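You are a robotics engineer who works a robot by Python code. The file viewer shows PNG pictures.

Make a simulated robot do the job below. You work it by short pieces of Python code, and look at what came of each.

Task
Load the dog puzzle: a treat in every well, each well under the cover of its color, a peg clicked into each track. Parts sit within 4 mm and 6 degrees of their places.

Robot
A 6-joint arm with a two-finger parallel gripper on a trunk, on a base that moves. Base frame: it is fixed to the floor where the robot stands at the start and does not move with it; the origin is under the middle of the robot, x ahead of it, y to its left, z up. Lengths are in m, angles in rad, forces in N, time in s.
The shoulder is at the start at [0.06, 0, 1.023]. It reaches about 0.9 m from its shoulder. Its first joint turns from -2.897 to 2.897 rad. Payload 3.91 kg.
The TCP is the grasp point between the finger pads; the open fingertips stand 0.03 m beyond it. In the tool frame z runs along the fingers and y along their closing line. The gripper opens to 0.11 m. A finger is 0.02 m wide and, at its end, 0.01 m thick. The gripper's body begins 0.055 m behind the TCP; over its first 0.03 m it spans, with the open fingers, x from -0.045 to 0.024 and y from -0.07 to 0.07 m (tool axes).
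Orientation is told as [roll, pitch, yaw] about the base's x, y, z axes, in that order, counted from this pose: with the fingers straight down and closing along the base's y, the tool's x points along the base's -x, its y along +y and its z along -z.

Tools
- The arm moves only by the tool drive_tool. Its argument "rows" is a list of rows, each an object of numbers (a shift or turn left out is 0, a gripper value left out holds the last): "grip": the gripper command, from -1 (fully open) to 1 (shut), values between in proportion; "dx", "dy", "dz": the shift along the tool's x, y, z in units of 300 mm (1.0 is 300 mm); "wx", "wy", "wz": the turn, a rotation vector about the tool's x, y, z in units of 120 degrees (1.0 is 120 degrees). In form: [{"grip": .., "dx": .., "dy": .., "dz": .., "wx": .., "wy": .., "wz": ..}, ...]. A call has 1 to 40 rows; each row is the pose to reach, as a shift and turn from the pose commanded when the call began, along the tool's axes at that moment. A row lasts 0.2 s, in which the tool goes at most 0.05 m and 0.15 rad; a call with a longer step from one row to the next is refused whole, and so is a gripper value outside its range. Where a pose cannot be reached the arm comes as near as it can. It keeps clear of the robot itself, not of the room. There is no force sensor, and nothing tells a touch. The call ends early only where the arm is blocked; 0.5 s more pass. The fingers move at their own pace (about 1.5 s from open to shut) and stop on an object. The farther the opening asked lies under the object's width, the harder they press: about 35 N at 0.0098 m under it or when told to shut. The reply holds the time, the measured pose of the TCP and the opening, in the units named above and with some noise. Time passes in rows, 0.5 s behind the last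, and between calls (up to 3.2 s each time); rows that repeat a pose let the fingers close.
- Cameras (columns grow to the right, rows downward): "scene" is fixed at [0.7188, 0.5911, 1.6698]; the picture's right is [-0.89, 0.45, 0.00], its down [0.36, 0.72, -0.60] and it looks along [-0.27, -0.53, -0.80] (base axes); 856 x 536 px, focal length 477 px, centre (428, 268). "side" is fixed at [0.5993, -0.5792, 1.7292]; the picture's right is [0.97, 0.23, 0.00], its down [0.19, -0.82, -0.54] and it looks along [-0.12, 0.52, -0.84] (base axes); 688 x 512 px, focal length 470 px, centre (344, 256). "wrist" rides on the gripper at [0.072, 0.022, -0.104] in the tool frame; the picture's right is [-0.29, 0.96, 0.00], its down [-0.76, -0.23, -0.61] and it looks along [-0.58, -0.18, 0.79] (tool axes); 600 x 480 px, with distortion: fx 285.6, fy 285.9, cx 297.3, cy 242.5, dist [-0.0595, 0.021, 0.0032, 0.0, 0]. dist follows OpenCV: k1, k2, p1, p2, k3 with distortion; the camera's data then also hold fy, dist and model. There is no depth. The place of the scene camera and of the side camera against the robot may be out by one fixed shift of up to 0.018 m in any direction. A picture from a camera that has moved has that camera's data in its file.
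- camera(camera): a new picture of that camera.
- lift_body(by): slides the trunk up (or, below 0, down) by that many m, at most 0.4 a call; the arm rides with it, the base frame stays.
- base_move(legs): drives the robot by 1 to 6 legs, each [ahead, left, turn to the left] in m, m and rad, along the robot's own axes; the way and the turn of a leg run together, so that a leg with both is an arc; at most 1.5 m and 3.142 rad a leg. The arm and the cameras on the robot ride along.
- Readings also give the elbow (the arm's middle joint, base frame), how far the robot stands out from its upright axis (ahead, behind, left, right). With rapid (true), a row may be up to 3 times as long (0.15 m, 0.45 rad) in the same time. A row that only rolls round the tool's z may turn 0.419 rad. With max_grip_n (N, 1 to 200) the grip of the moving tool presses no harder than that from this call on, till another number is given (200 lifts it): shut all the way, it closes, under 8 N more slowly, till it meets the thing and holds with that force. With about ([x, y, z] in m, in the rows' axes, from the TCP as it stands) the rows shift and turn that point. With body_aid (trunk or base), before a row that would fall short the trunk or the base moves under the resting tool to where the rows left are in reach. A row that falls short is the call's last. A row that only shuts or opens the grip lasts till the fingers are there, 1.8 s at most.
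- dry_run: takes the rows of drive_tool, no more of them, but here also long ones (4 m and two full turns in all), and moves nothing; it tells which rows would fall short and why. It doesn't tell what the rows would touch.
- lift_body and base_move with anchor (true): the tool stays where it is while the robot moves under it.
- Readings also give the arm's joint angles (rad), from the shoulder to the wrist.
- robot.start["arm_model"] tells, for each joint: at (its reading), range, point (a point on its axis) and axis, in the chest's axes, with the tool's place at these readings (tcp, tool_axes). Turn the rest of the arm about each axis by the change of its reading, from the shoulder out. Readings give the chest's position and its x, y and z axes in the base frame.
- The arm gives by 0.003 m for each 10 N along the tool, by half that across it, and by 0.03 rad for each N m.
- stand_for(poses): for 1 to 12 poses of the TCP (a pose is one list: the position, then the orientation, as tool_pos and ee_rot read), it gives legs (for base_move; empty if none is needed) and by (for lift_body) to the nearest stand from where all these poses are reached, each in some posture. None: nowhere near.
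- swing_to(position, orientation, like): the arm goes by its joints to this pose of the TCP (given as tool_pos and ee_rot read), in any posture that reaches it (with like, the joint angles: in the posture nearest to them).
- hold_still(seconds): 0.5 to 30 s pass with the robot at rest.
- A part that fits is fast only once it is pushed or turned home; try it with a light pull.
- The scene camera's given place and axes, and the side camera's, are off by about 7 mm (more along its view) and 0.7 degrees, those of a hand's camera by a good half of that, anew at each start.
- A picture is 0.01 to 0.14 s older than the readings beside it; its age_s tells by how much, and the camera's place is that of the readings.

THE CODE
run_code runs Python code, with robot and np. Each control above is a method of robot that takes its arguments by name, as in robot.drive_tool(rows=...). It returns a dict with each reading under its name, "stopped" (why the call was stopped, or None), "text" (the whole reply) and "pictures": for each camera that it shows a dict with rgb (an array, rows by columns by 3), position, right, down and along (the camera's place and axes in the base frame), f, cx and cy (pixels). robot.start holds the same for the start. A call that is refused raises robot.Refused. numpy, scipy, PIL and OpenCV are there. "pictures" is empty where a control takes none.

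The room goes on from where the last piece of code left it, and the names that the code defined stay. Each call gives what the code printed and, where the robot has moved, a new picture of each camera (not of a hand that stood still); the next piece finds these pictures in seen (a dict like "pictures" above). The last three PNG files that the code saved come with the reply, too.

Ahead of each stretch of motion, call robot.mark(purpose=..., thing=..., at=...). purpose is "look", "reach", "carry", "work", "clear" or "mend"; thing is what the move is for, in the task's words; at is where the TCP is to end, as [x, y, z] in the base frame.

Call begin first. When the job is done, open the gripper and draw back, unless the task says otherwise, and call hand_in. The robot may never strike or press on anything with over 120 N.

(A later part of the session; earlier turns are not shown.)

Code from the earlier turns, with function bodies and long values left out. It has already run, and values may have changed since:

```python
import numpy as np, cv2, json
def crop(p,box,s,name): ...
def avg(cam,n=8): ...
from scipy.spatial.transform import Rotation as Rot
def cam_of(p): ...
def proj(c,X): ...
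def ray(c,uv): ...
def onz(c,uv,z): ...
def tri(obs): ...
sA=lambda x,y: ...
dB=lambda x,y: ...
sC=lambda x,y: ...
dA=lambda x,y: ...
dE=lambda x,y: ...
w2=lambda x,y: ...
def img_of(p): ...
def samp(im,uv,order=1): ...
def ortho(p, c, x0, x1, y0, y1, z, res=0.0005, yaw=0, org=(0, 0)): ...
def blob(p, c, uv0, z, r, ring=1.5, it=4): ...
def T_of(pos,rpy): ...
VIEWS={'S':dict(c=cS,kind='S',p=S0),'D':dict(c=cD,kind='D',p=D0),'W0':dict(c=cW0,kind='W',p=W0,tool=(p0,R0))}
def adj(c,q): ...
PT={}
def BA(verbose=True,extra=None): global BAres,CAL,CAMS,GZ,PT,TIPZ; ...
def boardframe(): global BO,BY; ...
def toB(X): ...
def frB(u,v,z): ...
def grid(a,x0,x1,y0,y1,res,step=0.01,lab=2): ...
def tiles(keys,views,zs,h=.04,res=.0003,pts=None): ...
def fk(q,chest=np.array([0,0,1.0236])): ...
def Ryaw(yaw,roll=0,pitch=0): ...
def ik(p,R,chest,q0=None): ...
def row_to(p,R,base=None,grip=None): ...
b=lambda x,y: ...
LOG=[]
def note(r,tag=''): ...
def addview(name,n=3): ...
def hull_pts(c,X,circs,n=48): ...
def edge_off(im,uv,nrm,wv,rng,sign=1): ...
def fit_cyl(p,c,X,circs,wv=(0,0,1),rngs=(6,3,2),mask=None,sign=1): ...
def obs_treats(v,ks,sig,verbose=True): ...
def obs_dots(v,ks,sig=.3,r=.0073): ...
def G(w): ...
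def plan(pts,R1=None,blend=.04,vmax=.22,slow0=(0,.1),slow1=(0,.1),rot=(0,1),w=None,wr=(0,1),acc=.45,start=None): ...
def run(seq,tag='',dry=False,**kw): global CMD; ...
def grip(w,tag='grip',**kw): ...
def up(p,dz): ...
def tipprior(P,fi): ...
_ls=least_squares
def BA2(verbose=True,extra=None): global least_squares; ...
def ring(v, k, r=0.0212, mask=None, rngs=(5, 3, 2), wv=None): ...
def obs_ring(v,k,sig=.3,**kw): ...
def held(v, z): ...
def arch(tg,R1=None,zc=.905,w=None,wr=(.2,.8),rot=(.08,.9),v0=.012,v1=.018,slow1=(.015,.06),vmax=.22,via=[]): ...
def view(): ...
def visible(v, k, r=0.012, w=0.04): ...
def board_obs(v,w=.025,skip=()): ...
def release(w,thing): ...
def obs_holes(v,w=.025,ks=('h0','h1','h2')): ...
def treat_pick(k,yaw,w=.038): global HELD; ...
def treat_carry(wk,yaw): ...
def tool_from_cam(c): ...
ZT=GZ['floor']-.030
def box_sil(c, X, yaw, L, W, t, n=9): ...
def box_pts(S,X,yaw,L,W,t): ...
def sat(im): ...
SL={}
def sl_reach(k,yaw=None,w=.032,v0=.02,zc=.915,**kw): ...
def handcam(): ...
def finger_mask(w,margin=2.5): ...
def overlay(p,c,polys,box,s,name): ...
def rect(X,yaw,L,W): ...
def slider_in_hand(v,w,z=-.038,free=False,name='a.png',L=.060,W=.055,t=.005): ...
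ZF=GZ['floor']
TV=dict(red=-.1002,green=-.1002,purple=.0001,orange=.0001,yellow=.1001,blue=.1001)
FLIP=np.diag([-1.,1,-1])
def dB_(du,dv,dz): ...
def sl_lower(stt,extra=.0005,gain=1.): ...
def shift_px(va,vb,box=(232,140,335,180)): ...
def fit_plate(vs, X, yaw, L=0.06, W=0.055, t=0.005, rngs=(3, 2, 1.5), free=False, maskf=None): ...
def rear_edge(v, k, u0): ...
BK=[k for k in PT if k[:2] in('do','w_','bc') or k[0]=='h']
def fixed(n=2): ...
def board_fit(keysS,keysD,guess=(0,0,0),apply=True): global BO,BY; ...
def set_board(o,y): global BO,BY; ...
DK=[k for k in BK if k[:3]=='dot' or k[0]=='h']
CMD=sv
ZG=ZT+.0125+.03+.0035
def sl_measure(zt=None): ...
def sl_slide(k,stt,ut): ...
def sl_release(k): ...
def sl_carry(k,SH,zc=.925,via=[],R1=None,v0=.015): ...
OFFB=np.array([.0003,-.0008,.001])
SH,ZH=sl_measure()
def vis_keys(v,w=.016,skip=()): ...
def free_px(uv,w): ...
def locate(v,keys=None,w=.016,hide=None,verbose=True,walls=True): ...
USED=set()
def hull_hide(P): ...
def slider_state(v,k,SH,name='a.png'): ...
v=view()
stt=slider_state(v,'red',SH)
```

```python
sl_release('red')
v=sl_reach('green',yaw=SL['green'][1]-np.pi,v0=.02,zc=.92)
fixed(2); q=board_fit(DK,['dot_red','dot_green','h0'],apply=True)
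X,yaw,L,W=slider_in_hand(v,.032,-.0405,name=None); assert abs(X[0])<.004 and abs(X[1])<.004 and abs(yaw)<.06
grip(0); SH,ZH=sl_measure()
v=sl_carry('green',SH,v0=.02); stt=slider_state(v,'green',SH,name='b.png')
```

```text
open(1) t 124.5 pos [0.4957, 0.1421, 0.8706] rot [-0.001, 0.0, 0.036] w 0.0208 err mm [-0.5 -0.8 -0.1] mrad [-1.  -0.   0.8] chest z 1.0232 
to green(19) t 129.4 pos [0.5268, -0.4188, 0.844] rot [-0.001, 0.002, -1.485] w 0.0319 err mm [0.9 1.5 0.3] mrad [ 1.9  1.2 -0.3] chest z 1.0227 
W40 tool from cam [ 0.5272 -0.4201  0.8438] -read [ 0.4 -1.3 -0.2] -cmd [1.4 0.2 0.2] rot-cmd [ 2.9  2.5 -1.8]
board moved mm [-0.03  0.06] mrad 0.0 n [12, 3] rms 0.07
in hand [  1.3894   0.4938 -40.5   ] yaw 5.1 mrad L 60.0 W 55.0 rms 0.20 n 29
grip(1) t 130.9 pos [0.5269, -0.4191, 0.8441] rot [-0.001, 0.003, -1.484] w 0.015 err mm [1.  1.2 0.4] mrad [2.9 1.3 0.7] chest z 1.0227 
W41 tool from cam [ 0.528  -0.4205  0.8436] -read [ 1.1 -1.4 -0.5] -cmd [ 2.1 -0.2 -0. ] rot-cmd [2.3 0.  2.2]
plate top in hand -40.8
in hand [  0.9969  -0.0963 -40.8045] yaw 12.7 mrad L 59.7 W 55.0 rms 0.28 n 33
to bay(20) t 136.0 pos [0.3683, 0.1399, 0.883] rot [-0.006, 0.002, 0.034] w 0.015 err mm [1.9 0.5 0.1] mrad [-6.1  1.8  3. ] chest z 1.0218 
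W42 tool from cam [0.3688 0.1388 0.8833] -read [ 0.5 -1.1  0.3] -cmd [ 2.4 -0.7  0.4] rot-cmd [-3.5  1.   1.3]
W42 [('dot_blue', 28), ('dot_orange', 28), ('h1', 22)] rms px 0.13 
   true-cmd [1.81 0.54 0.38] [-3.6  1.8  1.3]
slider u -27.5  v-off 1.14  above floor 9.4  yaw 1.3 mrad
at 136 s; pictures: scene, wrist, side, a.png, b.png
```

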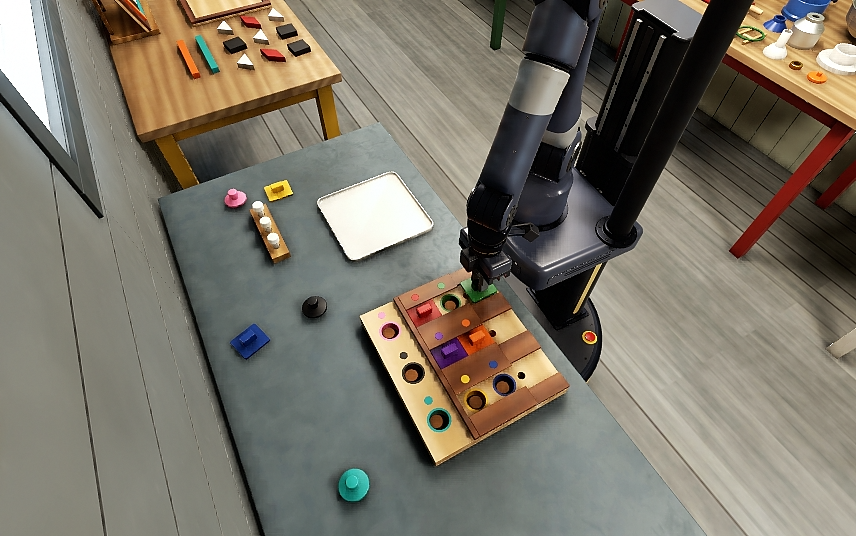

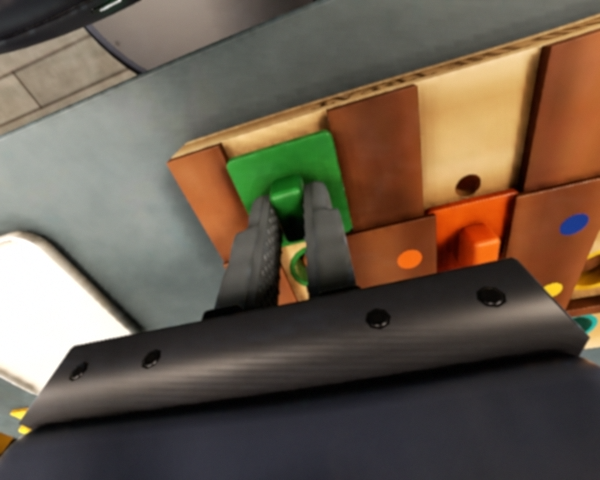

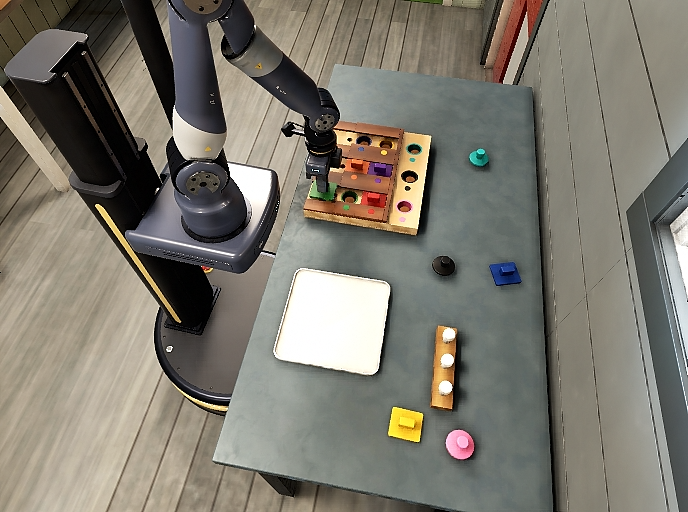

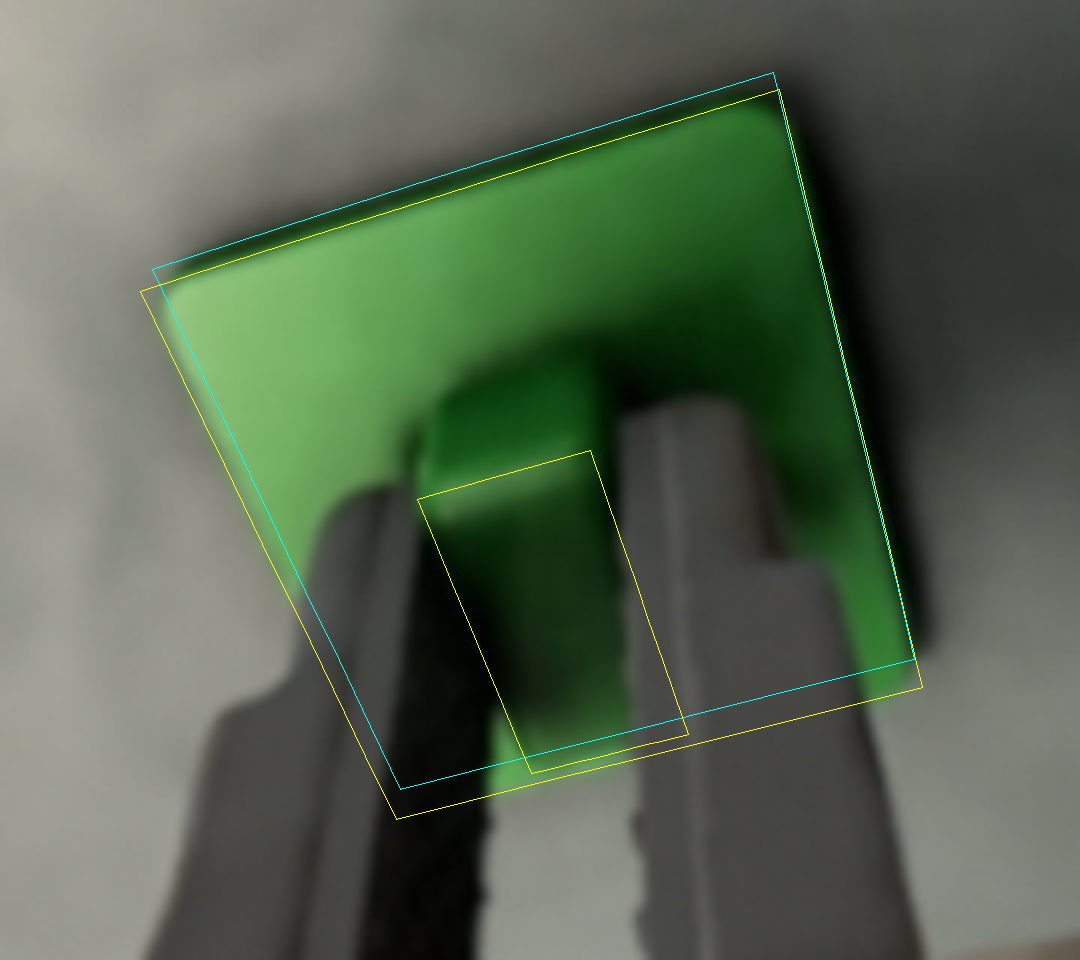

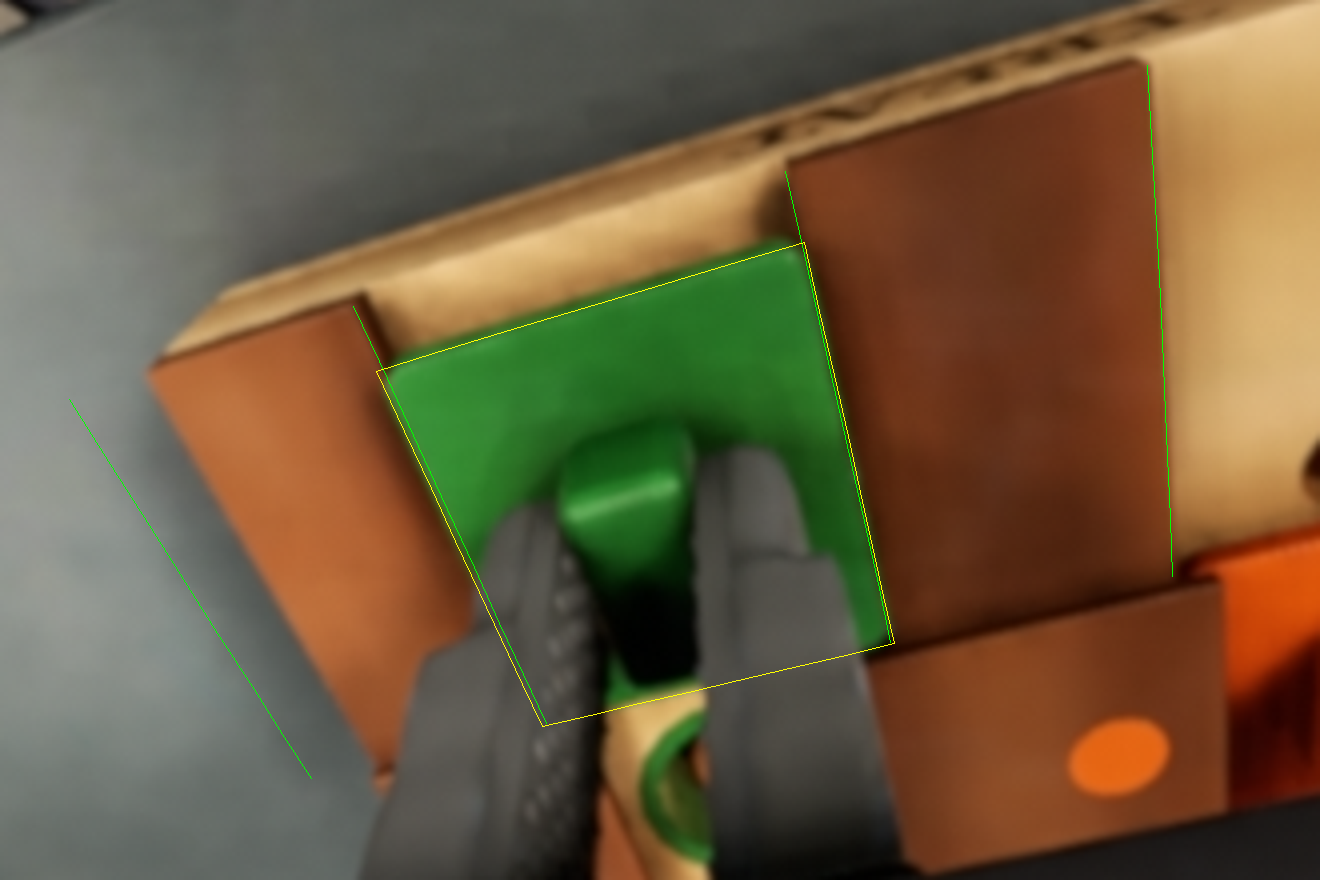

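```python
def sl_lower(stt,extra=.0005):
    u,dv,h,ya=stt; a=CMD[0]; R=Rot.from_rotvec([0,0,-ya*.5]).as_matrix()@CMD[1]
    return run([(a+dB_(0,-dv,-f*(h+extra)),R,None) for f in(.1,.3,.65,1.)],'lower')
sl_lower(stt,extra=.0008); v=view(); stt=slider_state(v,'green',SH,name='b.png')
assert stt[2]<.0012 and abs(stt[1])<.0014
sl_slide('green',stt,.0390); v=view(); stt=slider_state(v,'green',SH); rear_edge(v,'green',stt[0])
```

```text
lower(4) t 136.9 pos [0.3676, 0.1395, 0.8748] rot [-0.004, 0.002, 0.034] w 0.015 err mm [1.1 1.2 2.1] mrad [-4.1  1.9  3.6] chest z 1.0219 
W43 tool from cam [0.3684 0.138  0.8743] -read [ 0.8 -1.5 -0.5] -cmd [ 1.9 -0.3  1.6] rot-cmd [-1.  -1.6  1. ]
W43 [('dot_blue', 18), ('dot_orange', 19), ('h1', 20)] rms px 0.13 
   true-cmd [0.99 0.41 1.1 ] [-2.5 -1.2  1.8]
slider u -28.2  v-off -0.06  above floor -0.1  yaw 1.2 mrad
slide(6) t 138.6 pos [0.4334, 0.1407, 0.8733] rot [-0.004, 0.003, 0.032] w 0.015 err mm [-0.2  0.3  0.6] mrad [-4.1  2.9  1.6] chest z 1.0218 
W44 tool from cam [0.4342 0.1402 0.8739] -read [ 0.8 -0.5  0.6] -cmd [ 0.6 -0.2  1.2] rot-cmd [-1.8  0.1  0.1]
W44 [('dot_green', 18), ('dot_orange', 28), ('dot_purple', 28), ('dot_yellow', 16), ('h0', 21), ('h1', 26)] rms px 0.18 
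   true-cmd [-0.33 -0.27  1.74] [-3.8  1.6  0.5]
slider u 37.5  v-off -0.72  above floor 0.6  yaw -0.1 mrad
green centre u 37.8 (by near edge), turn -0.0 deg
at 139 s; pictures: scene, wrist, side, b.png, a.png
```

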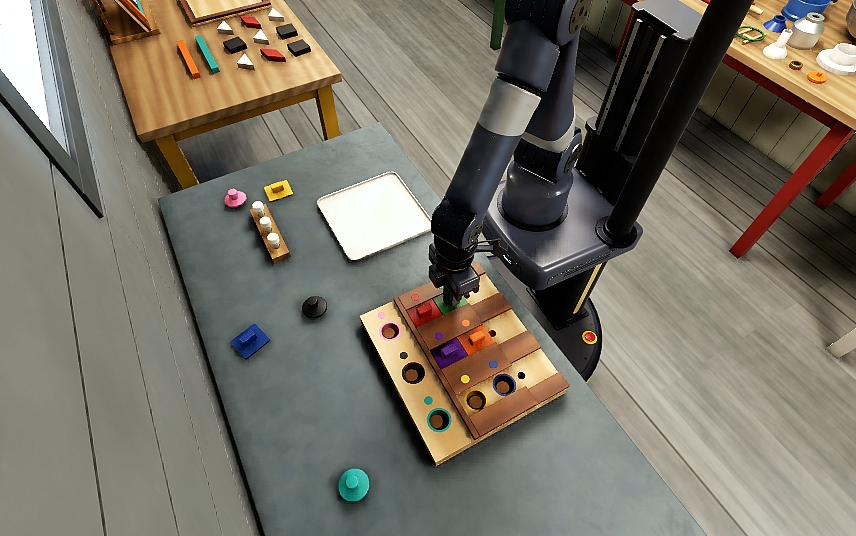

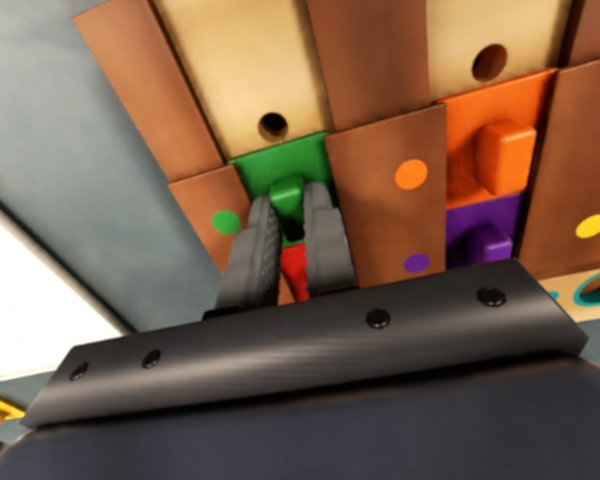

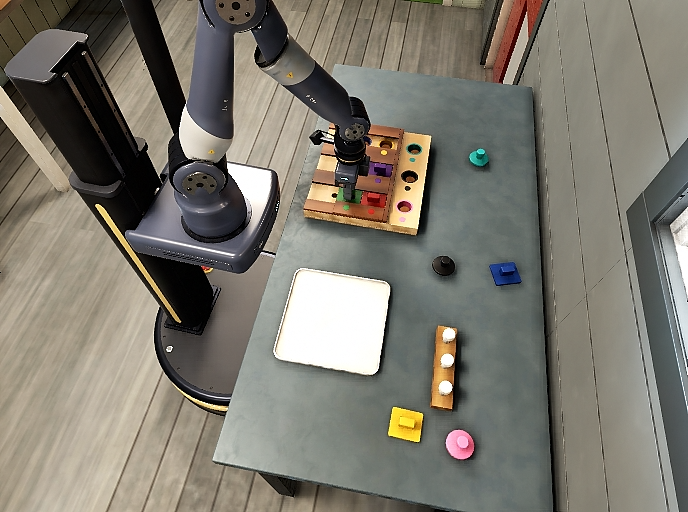

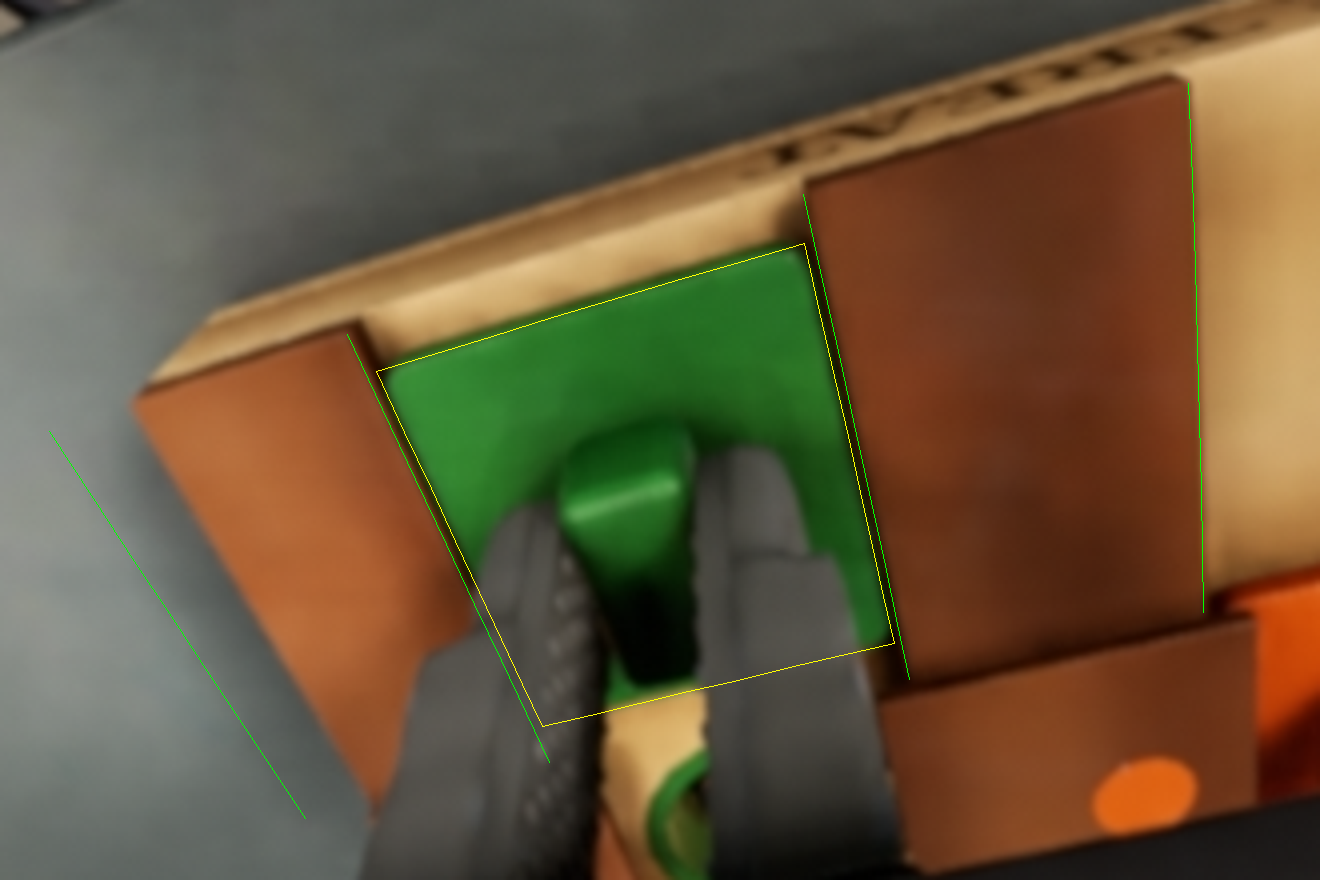

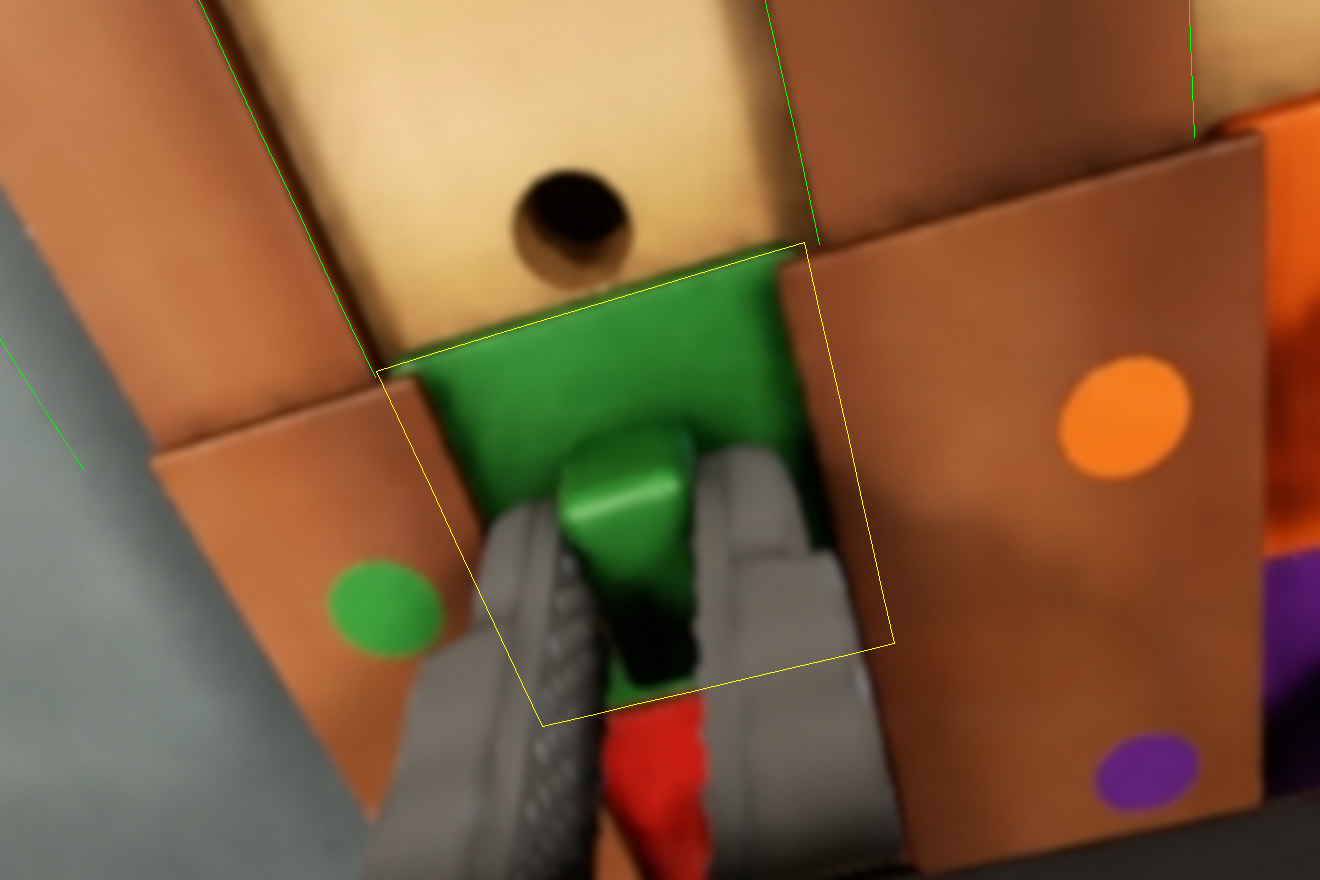

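```python
sl_release('green')
v=sl_reach('yellow',v0=.02,zc=.92)
fixed(2); q=board_fit(DK,['dot_red','dot_green','h0'],apply=True)
X,yaw,L,W=slider_in_hand(v,.032,-.0405,name=None); assert abs(X[0])<.004 and abs(X[1])<.004 and abs(yaw)<.06
grip(0); SH,ZH=sl_measure()
v=sl_carry('yellow',SH,v0=.03,zc=.93); stt=slider_state(v,'yellow',SH,name='b.png')
```

```text
open(1) t 139.1 pos [0.4342, 0.1395, 0.874] rot [-0.004, 0.003, 0.032] w 0.0211 err mm [ 0.6 -0.9  1.3] mrad [-4.1  2.9  1.6] chest z 1.0218 
to yellow(18) t 143.8 pos [0.6601, -0.3578, 0.8443] rot [-0.003, 0.002, 0.006] w 0.0322 err mm [-0.2 -0.6  0.6] mrad [-3.   2.  -1.2] chest z 1.0222 
W45 tool from cam [ 0.6625 -0.3573  0.8452] -read [2.4 0.5 0.9] -cmd [ 2.2 -0.1  1.6] rot-cmd [-3.2  1.7 -3.9]
board moved mm [-0.   -0.01] mrad 0.1 n [12, 3] rms 0.08
in hand [ -0.3729   0.2254 -40.5   ] yaw -0.3 mrad L 60.0 W 55.0 rms 0.29 n 32
grip(1) t 145.5 pos [0.6593, -0.3574, 0.8462] rot [0.005, 0.0, 0.004] w 0.0151 err mm [-1.  -0.2  2.5] mrad [ 5.   0.  -3.2] chest z 1.0222 
W46 tool from cam [ 0.6603 -0.3583  0.8457] -read [ 1.  -0.9 -0.5] -cmd [ 0.  -1.1  2.1] rot-cmd [ 5.7  0.6 -1.3]
plate top in hand -42.9
in hand [  0.8187   0.0771 -42.9103] yaw 1.9 mrad L 61.1 W 56.5 rms 0.14 n 34
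to bay(23) t 151.3 pos [0.3633, 0.3395, 0.8842] rot [0.002, -0.004, 0.029] w 0.0151 err mm [ 2.9 -0.1 -0.8] mrad [ 2.1 -3.9 -2.1] chest z 1.0226 
W47 tool from cam [0.3616 0.3409 0.8843] -read [-1.7  1.4  0.1] -cmd [ 1.3  1.3 -0.7] rot-cmd [-1.6 -2.2 -0.7]
W47 [('dot_green', 24), ('dot_orange', 28), ('h0', 25), ('h1', 23)] rms px 0.18 
   true-cmd [ 1.28  1.16 -0.13] [-2.8 -0.6 -1.8]
slider u -27.9  v-off 1.79  above floor 8.9  yaw -1.8 mrad
at 151 s; pictures: scene, wrist, side, a.png, b.png
```

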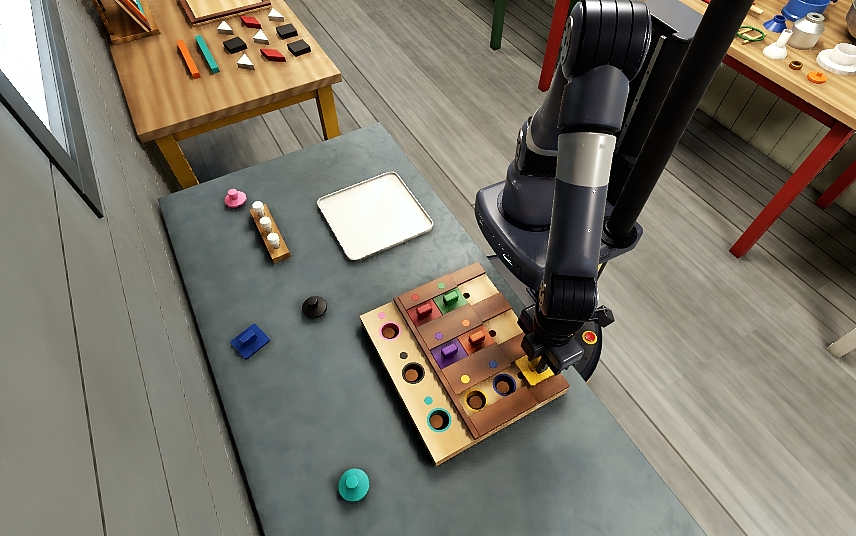

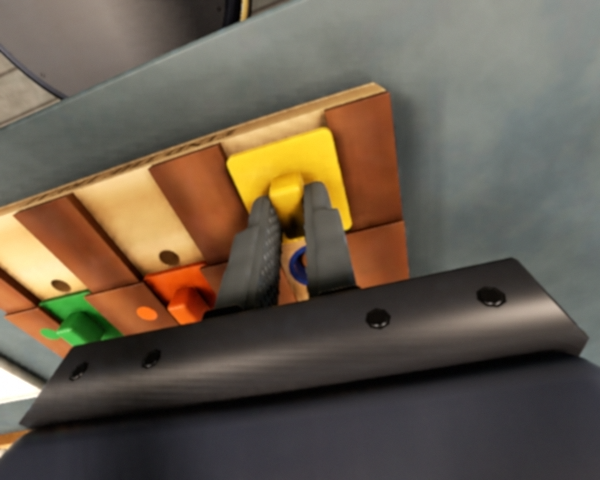

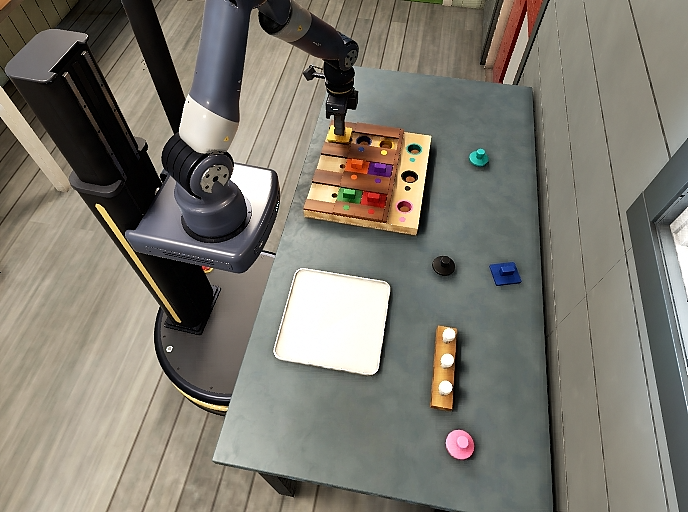

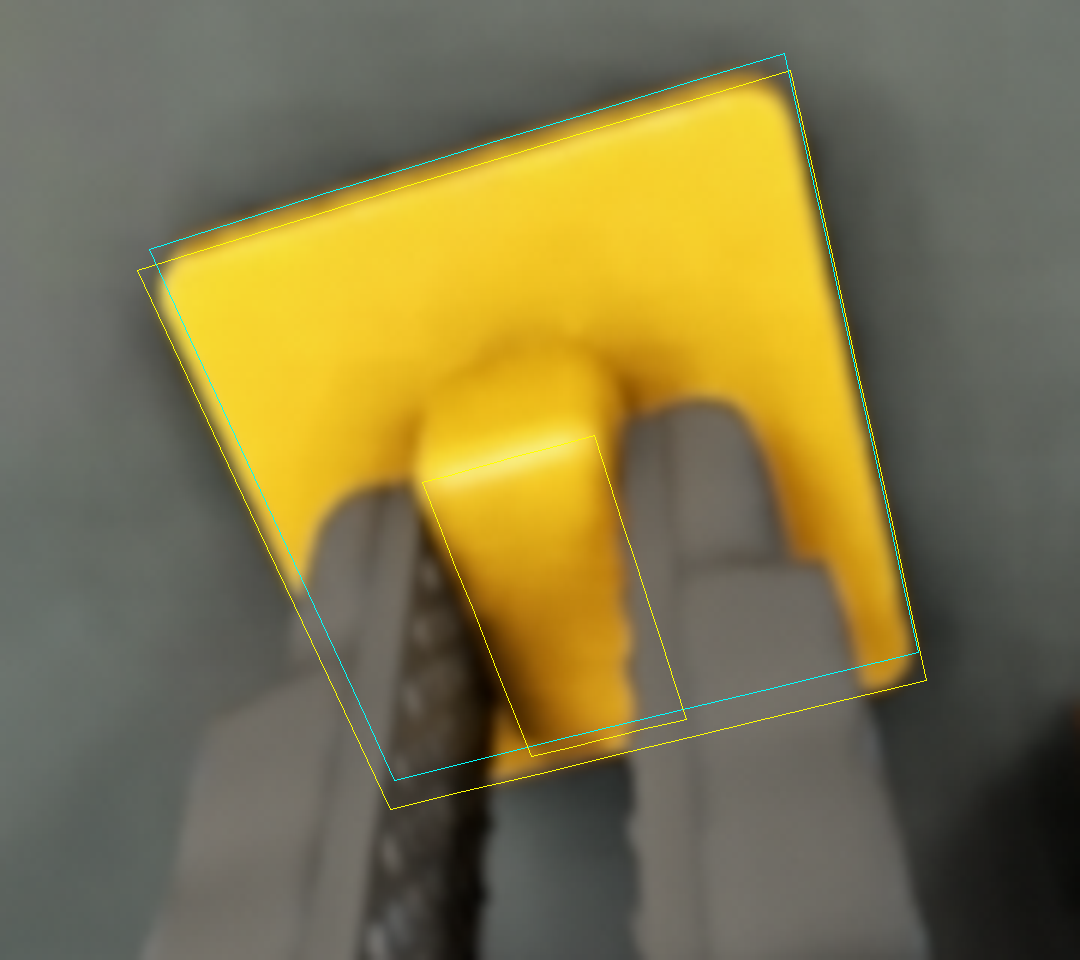

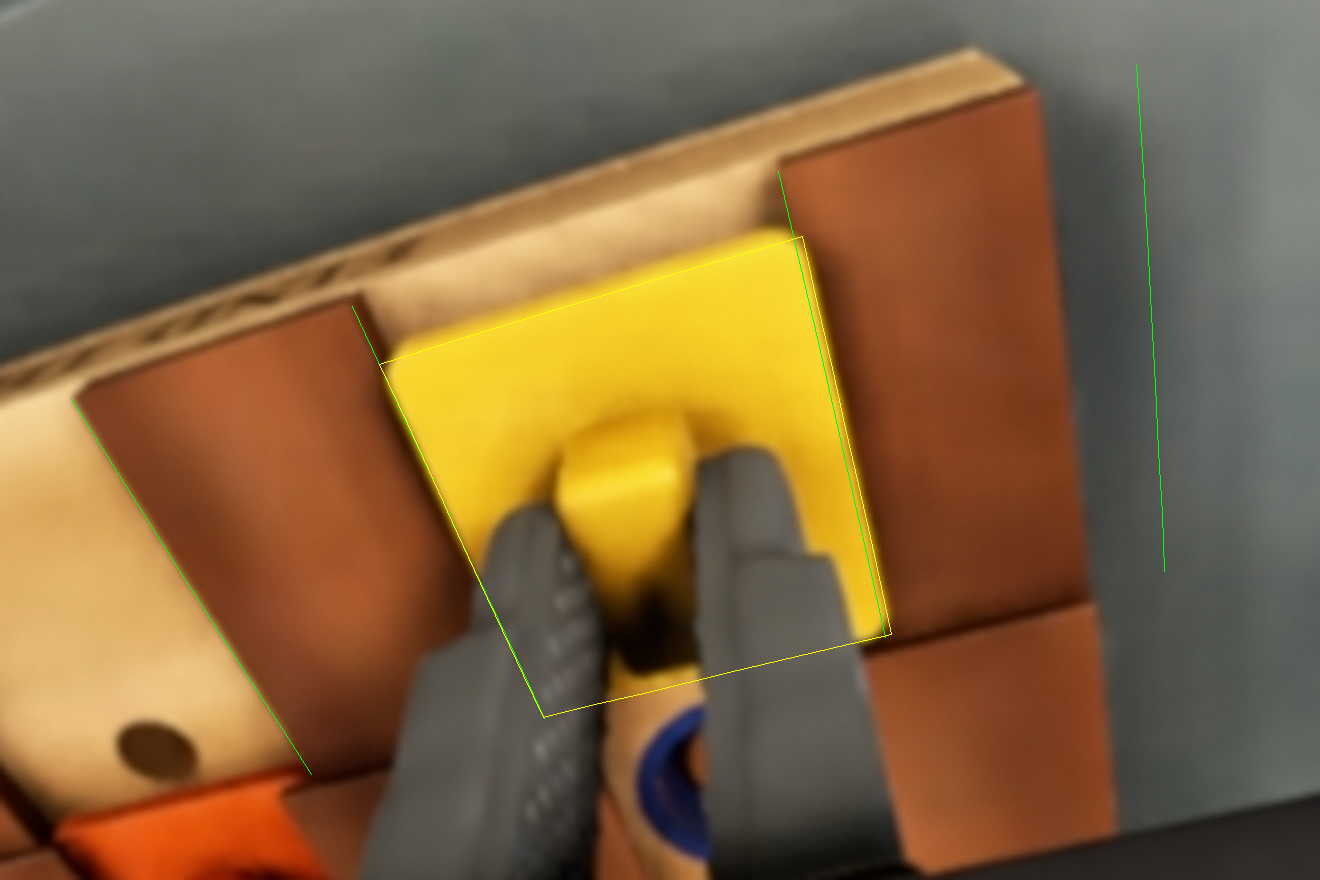

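```python
def sl_lower(stt,extra=.0005):
    u,dv,h,ya=stt; a=CMD[0]; R=Rot.from_rotvec([0,0,-ya*.5]).as_matrix()@CMD[1]
    return run([(a+dB_(0,-dv,-f*(h+extra)),R,None) for f in((0,.12,.35,.7,1.) if abs(dv)>.0012 else (.1,.3,.65,1.))],'lower')
sl_lower(stt,extra=.0008); v=view(); stt=slider_state(v,'yellow',SH,name='b.png')
assert stt[2]<.0012 and abs(stt[1])<.0014
sl_slide('yellow',stt,.1003); v=view(); stt=slider_state(v,'yellow',SH)
```

```text
lower(5) t 152.6 pos [0.36, 0.3372, 0.8754] rot [0.003, -0.002, 0.029] w 0.0151 err mm [-0.4 -0.7  0.1] mrad [ 3.1 -1.9 -3. ] chest z 1.0226 
W48 tool from cam [0.3617 0.3372 0.875 ] -read [ 1.7  0.  -0.4] -cmd [ 1.3 -0.6 -0.3] rot-cmd [ 2.1 -1.6 -1.6]
W48 [('dot_green', 12), ('dot_orange', 19), ('h0', 23), ('h1', 24)] rms px 0.15 
   true-cmd [0.51 0.2  0.95] [ 0.6 -0.8 -3.1]
slider u -28.7  v-off -0.77  above floor 0.3  yaw -2.2 mrad
slide(9) t 154.7 pos [0.49, 0.3412, 0.8766] rot [-0.003, 0.002, 0.032] w 0.0151 err mm [ 0.6 -1.1  1.3] mrad [-3.1  1.9  0. ] chest z 1.0226 
W49 tool from cam [0.4904 0.3427 0.8755] -read [ 0.4  1.5 -1.1] -cmd [1.  0.4 0.2] rot-cmd [ 0.1 -1.7 -1.7]
W49 [('dot_black', 25), ('dot_blue', 28), ('dot_pink', 23), ('dot_purple', 28), ('dot_yellow', 20), ('h1', 16)] rms px 0.13 
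   true-cmd [ 0.6  -0.1   1.06] [-0.   2.  -0.4]
slider u 100.2  v-off -0.63  above floor 0.4  yaw 0.5 mrad
at 155 s; pictures: scene, wrist, side, b.png, a.png
```

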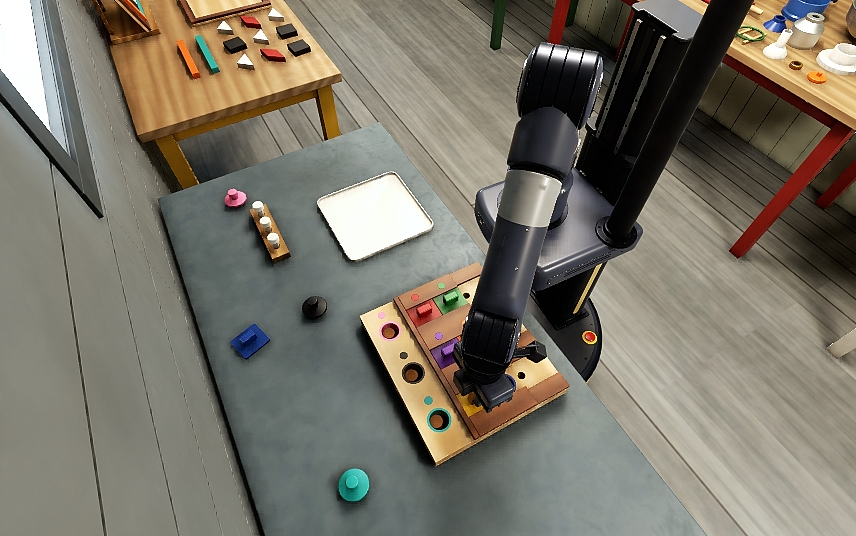

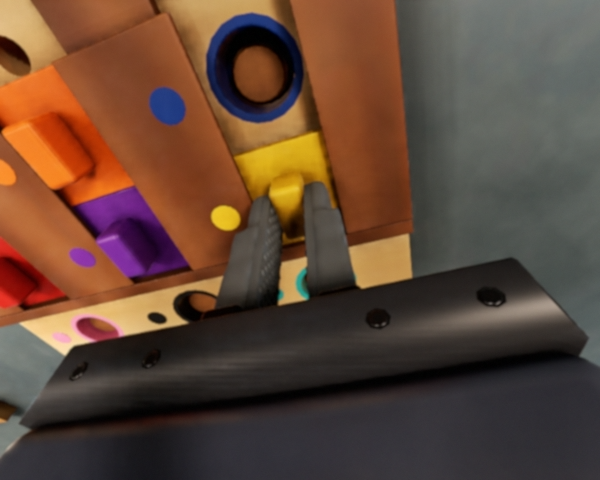

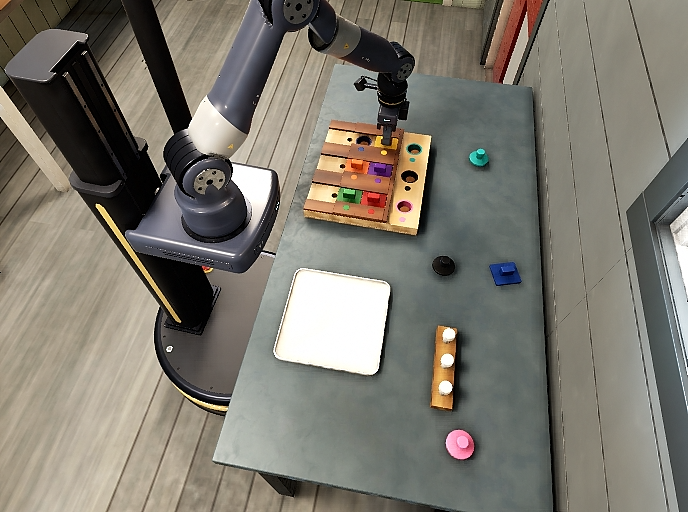

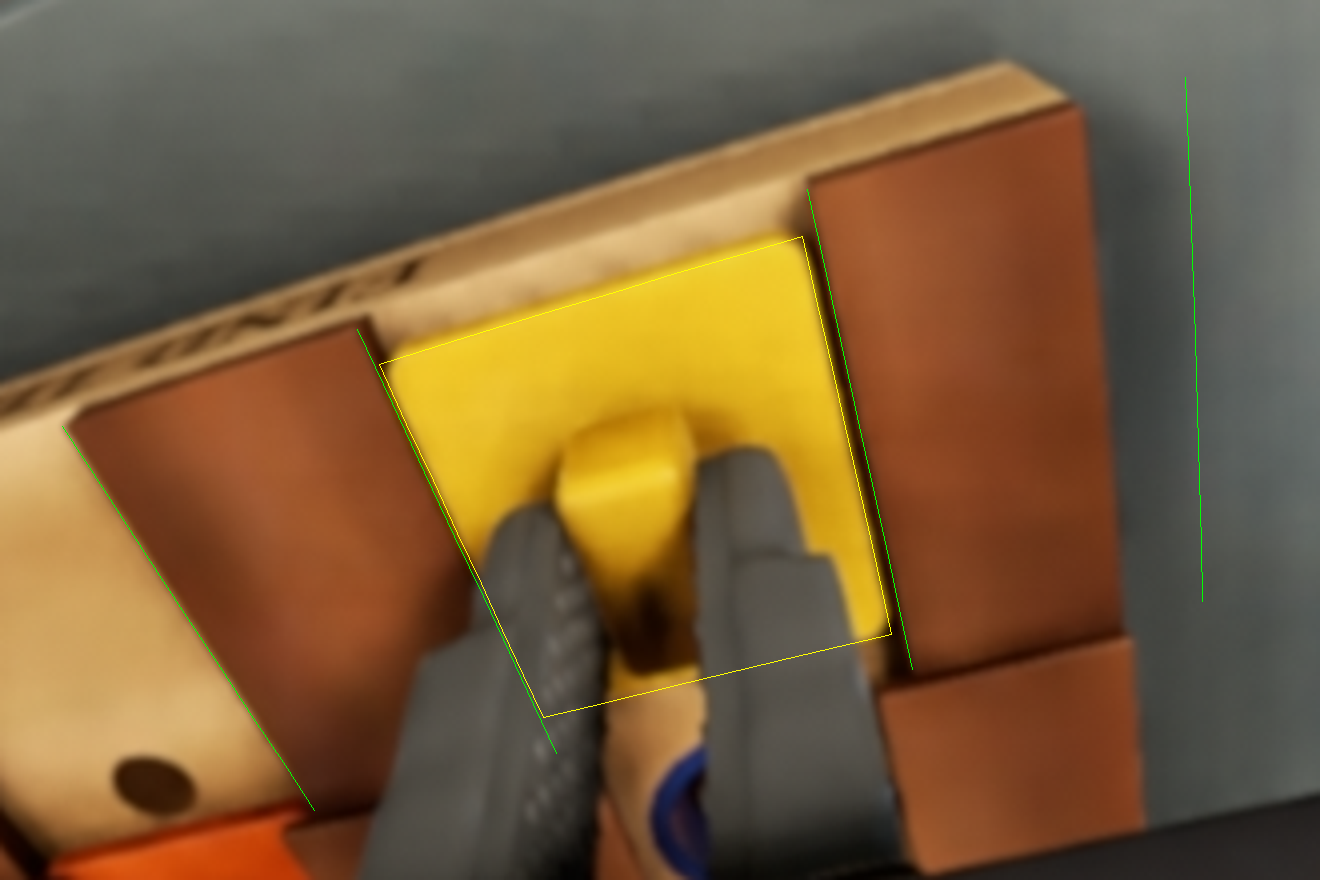

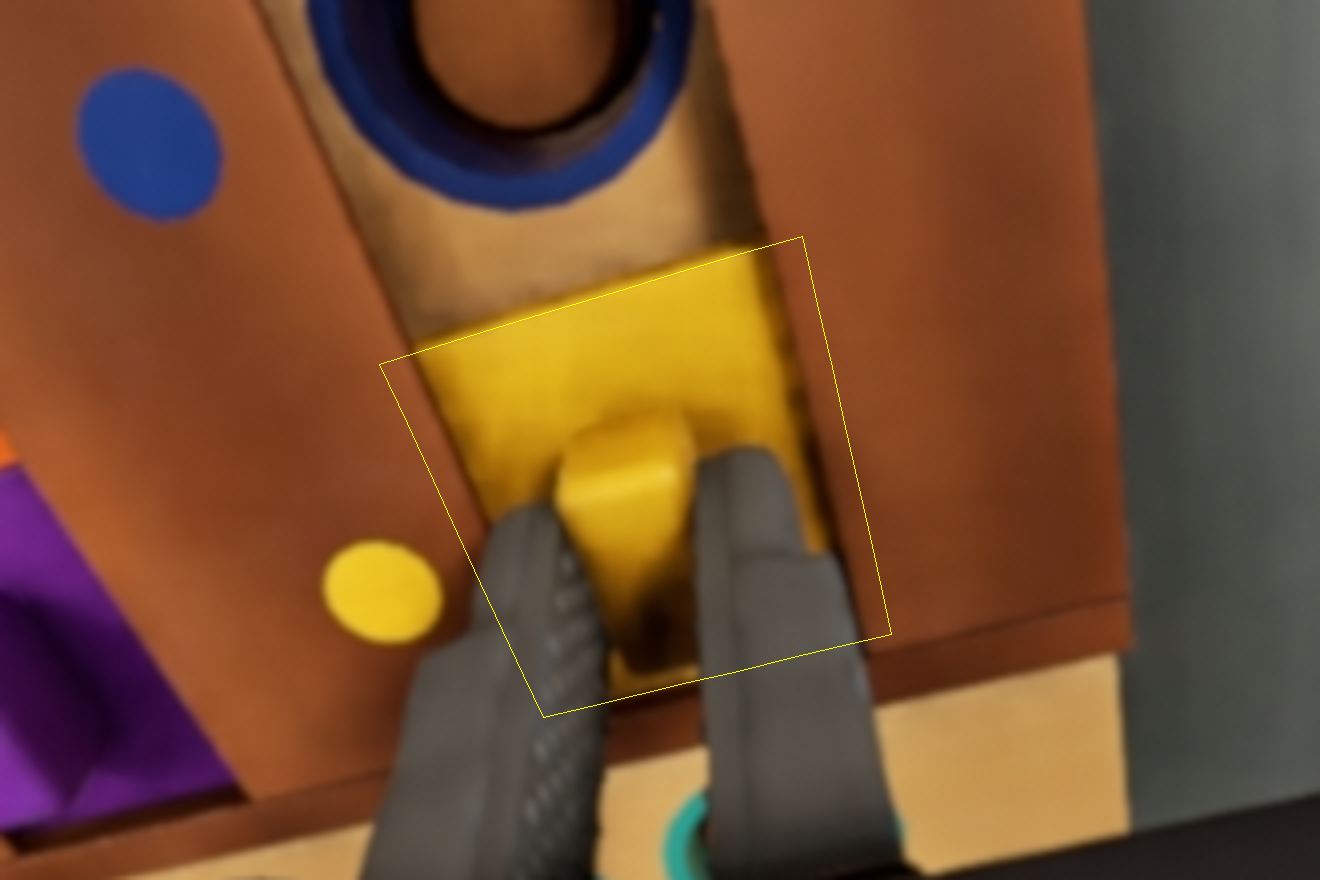

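```python
sl_release('yellow')
X,a=SL['blue']; tg=np.r_[X[:2],ZG]
seq=plan([np.r_[CMD[0][:2],.92],np.r_[tg[:2],.90],tg],Ryaw(a),blend=[(.025,.08),(.08,.036)],w=.032,wr=(.25,.8),rot=(.1,.9),slow1=(.015,.06))
r=run(seq,'dry',dry=True)
ch=np.array(LOG[-1]['chest']); q=np.array(LOG[-1]['q'])
for p,R,g in seq[-7:]:
    q,e=ik(p,R,ch,q); print(p,np.round(q,2),round(e*1e3,1))
```

```text
open(1) t 155.8 pos [0.4902, 0.3411, 0.8766] rot [-0.004, 0.002, 0.032] w 0.0213 err mm [ 0.8 -1.2  1.3] mrad [-4.1  1.9  0. ] chest z 1.0226 
dry 15 every row is in reach
[0.7218 0.1274 0.9064] [-0.22  0.97  0.    0.95 -0.    1.22 -0.06] 0.0
[0.754  0.0976 0.9045] [-0.16  1.05  0.    0.8  -0.    1.29 -0.16] 0.0
[0.7861 0.0679 0.9019] [-0.11  1.14  0.    0.62 -0.    1.38 -0.25] 0.0
[0.8167 0.0396 0.891 ] [-0.06  1.27  0.    0.39 -0.    1.47 -0.31] 0.0
[0.83   0.0274 0.8678] [-0.04  1.37  0.    0.27 -0.    1.5  -0.33] 0.0
[0.8302 0.0272 0.8532] [-0.04  1.38  0.    0.28 -0.    1.48 -0.33] 0.0
[0.8302 0.0272 0.8441] [-0.04  1.39  0.    0.29 -0.    1.46 -0.33] 0.0
at 156 s; pictures: scene, wrist, side
```

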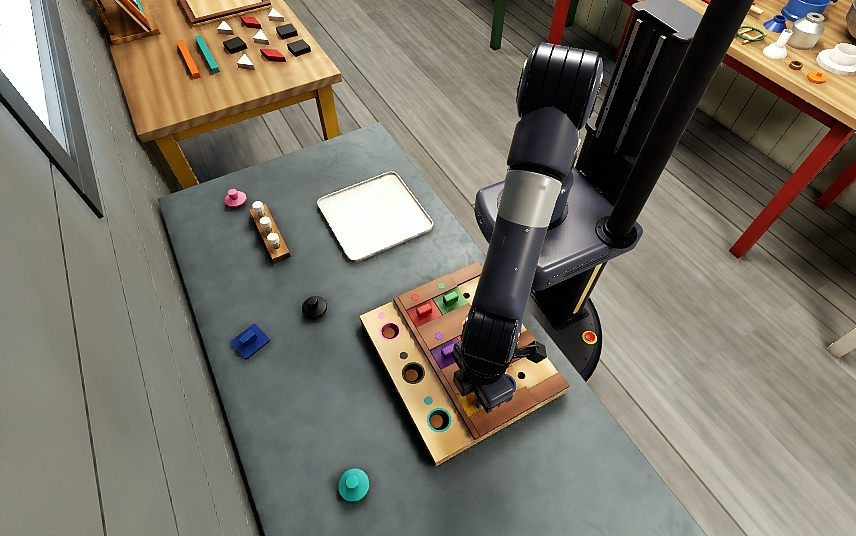

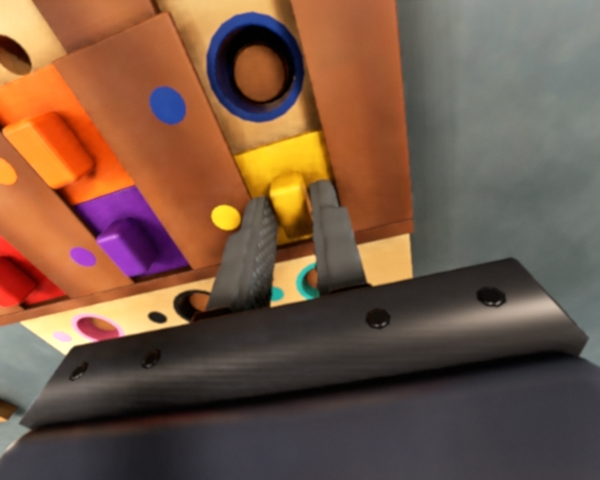

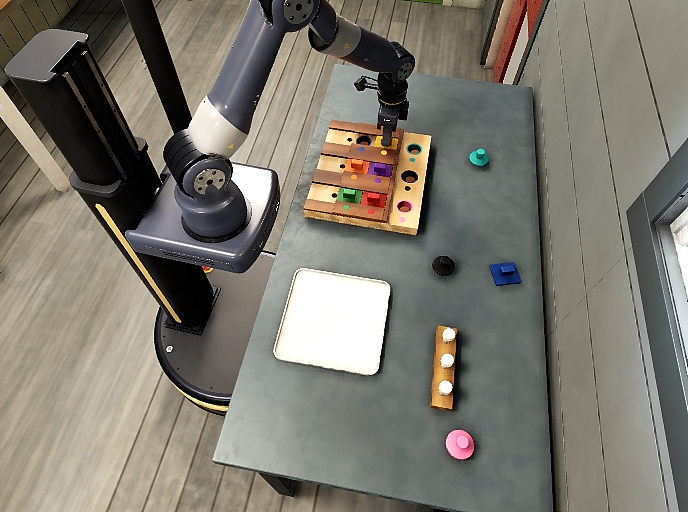

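```python
Wf,e=tri([(CAMS['S'],np.array([101.,216])),(CAMS['D'],np.array([627.,211]))]); print('frame corner?',Wf,e)
# wall plane from the table's far edge
print(onz(CAMS['D'],np.array([[533,87],[543,270],[552,505]]),ZT))
for z in(.95,1.05,1.15): print(z,onz(CAMS['S'],np.array([101.,216]),z),onz(CAMS['D'],np.array([627.,211]),z))
```

```text
frame corner? [ 0.9224 -0.0437  1.1502] [array([0.8954, 0.0347]), array([ 0.7923, -0.0455])]
[[ 0.881   0.7246  0.7981]
 [ 0.9156  0.0594  0.7981]
 [ 0.9346 -0.4334  0.7981]]
0.95 [ 1.0079 -0.2867  0.95  ] [1.0349 0.144  0.95  ]
1.05 [ 0.9658 -0.1656  1.05  ] [0.9781 0.05   1.05  ]
1.15 [ 0.9236 -0.0446  1.15  ] [ 0.9213 -0.044   1.15  ]
at 156 s; pictures: none, as the robot has not moved
```

```python
robot.mark(purpose='reach',thing='blue cover',at=list(map(float,tg)))
run(seq,'to blue'); v=view()
fixed(2); q=board_fit(DK,['dot_red','dot_green','h0'],apply=True)
X,yaw,L,W=slider_in_hand(v,.032,-(LOG[-1]['pos'][2]-ZT-.005),name='c.png'); assert abs(X[0])<.004 and abs(X[1])<.004 and abs(yaw)<.06
grip(0); SH,ZH=sl_measure()
OFFB=np.array([.0005,0,.0003])
k='blue'; tg=frB(-.029,TV[k],ZF+.010)-Rot.from_rotvec([0,0,BY]).apply(SH)-OFFB
robot.mark(purpose='carry',thing='blue cover',at=list(map(float,tg-[0,0,.01])))
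seq=plan([np.r_[CMD[0][:2],.905],np.r_[.62,.17,.93],np.r_[tg[:2],.93],tg],Ryaw(BY),blend=[(.045,.08),.1,(.07,.034)],rot=(.1,.88),slow1=(.012,.05),slow0=(.06,.12))
run(seq,'dry',dry=True); r=run(seq,'to bay'); v=view(); stt=slider_state(v,'blue',SH,name='b.png')
```

```text
to blue(15) t 159.8 pos [0.8304, 0.0246, 0.8434] rot [0.0, 0.0, 0.369] w 0.0322 err mm [ 0.2 -2.6 -0.7] mrad [0.  0.  0.2] chest z 1.0228 
W50 tool from cam [0.8307 0.0246 0.8438] -read [0.3 0.  0.4] -cmd [ 0.5 -2.6 -0.3] rot-cmd [ 0.4 -0.8 -1.1]
board moved mm [-0.01 -0.  ] mrad -0.3 n [12, 3] rms 0.12
in hand [  1.071    2.4019 -40.3408] yaw -7.4 mrad L 60.0 W 55.0 rms 0.57 n 31
grip(1) t 161.4 pos [0.8303, 0.0245, 0.8435] rot [0.002, 0.002, 0.369] w 0.0155 err mm [ 0.1 -2.7 -0.6] mrad [1.1 2.6 0.2] chest z 1.0228 
W51 tool from cam [0.8306 0.0251 0.8419] -read [ 0.3  0.6 -1.6] -cmd [ 0.4 -2.1 -2.2] rot-cmd [1.  4.6 1.3]
plate top in hand -39.6
in hand [  0.3383   0.1125 -39.6211] yaw 0.1 mrad L 59.1 W 54.4 rms 0.13 n 34
dry 19 every row is in reach
to bay(19) t 166.1 pos [0.3623, 0.3383, 0.8829] rot [0.0, 0.001, 0.031] w 0.0155 err mm [ 1.6 -0.6  0.5] mrad [-0.   1.   0.2] chest z 1.0222 
W52 tool from cam [0.3626 0.3375 0.8823] -read [ 0.3 -0.8 -0.6] -cmd [ 1.9 -1.3 -0.1] rot-cmd [0.8 1.1 0. ]
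W52 [('dot_green', 24), ('dot_orange', 28), ('h0', 26), ('h1', 24)] rms px 0.16 
   true-cmd [ 1.38 -0.96  0.83] [-1.8  2.  -1. ]
slider u -28.2  v-off -1.07  above floor 10.5  yaw -1.0 mrad
at 166 s; pictures: scene, wrist, side, c.png, a.png, b.png
```

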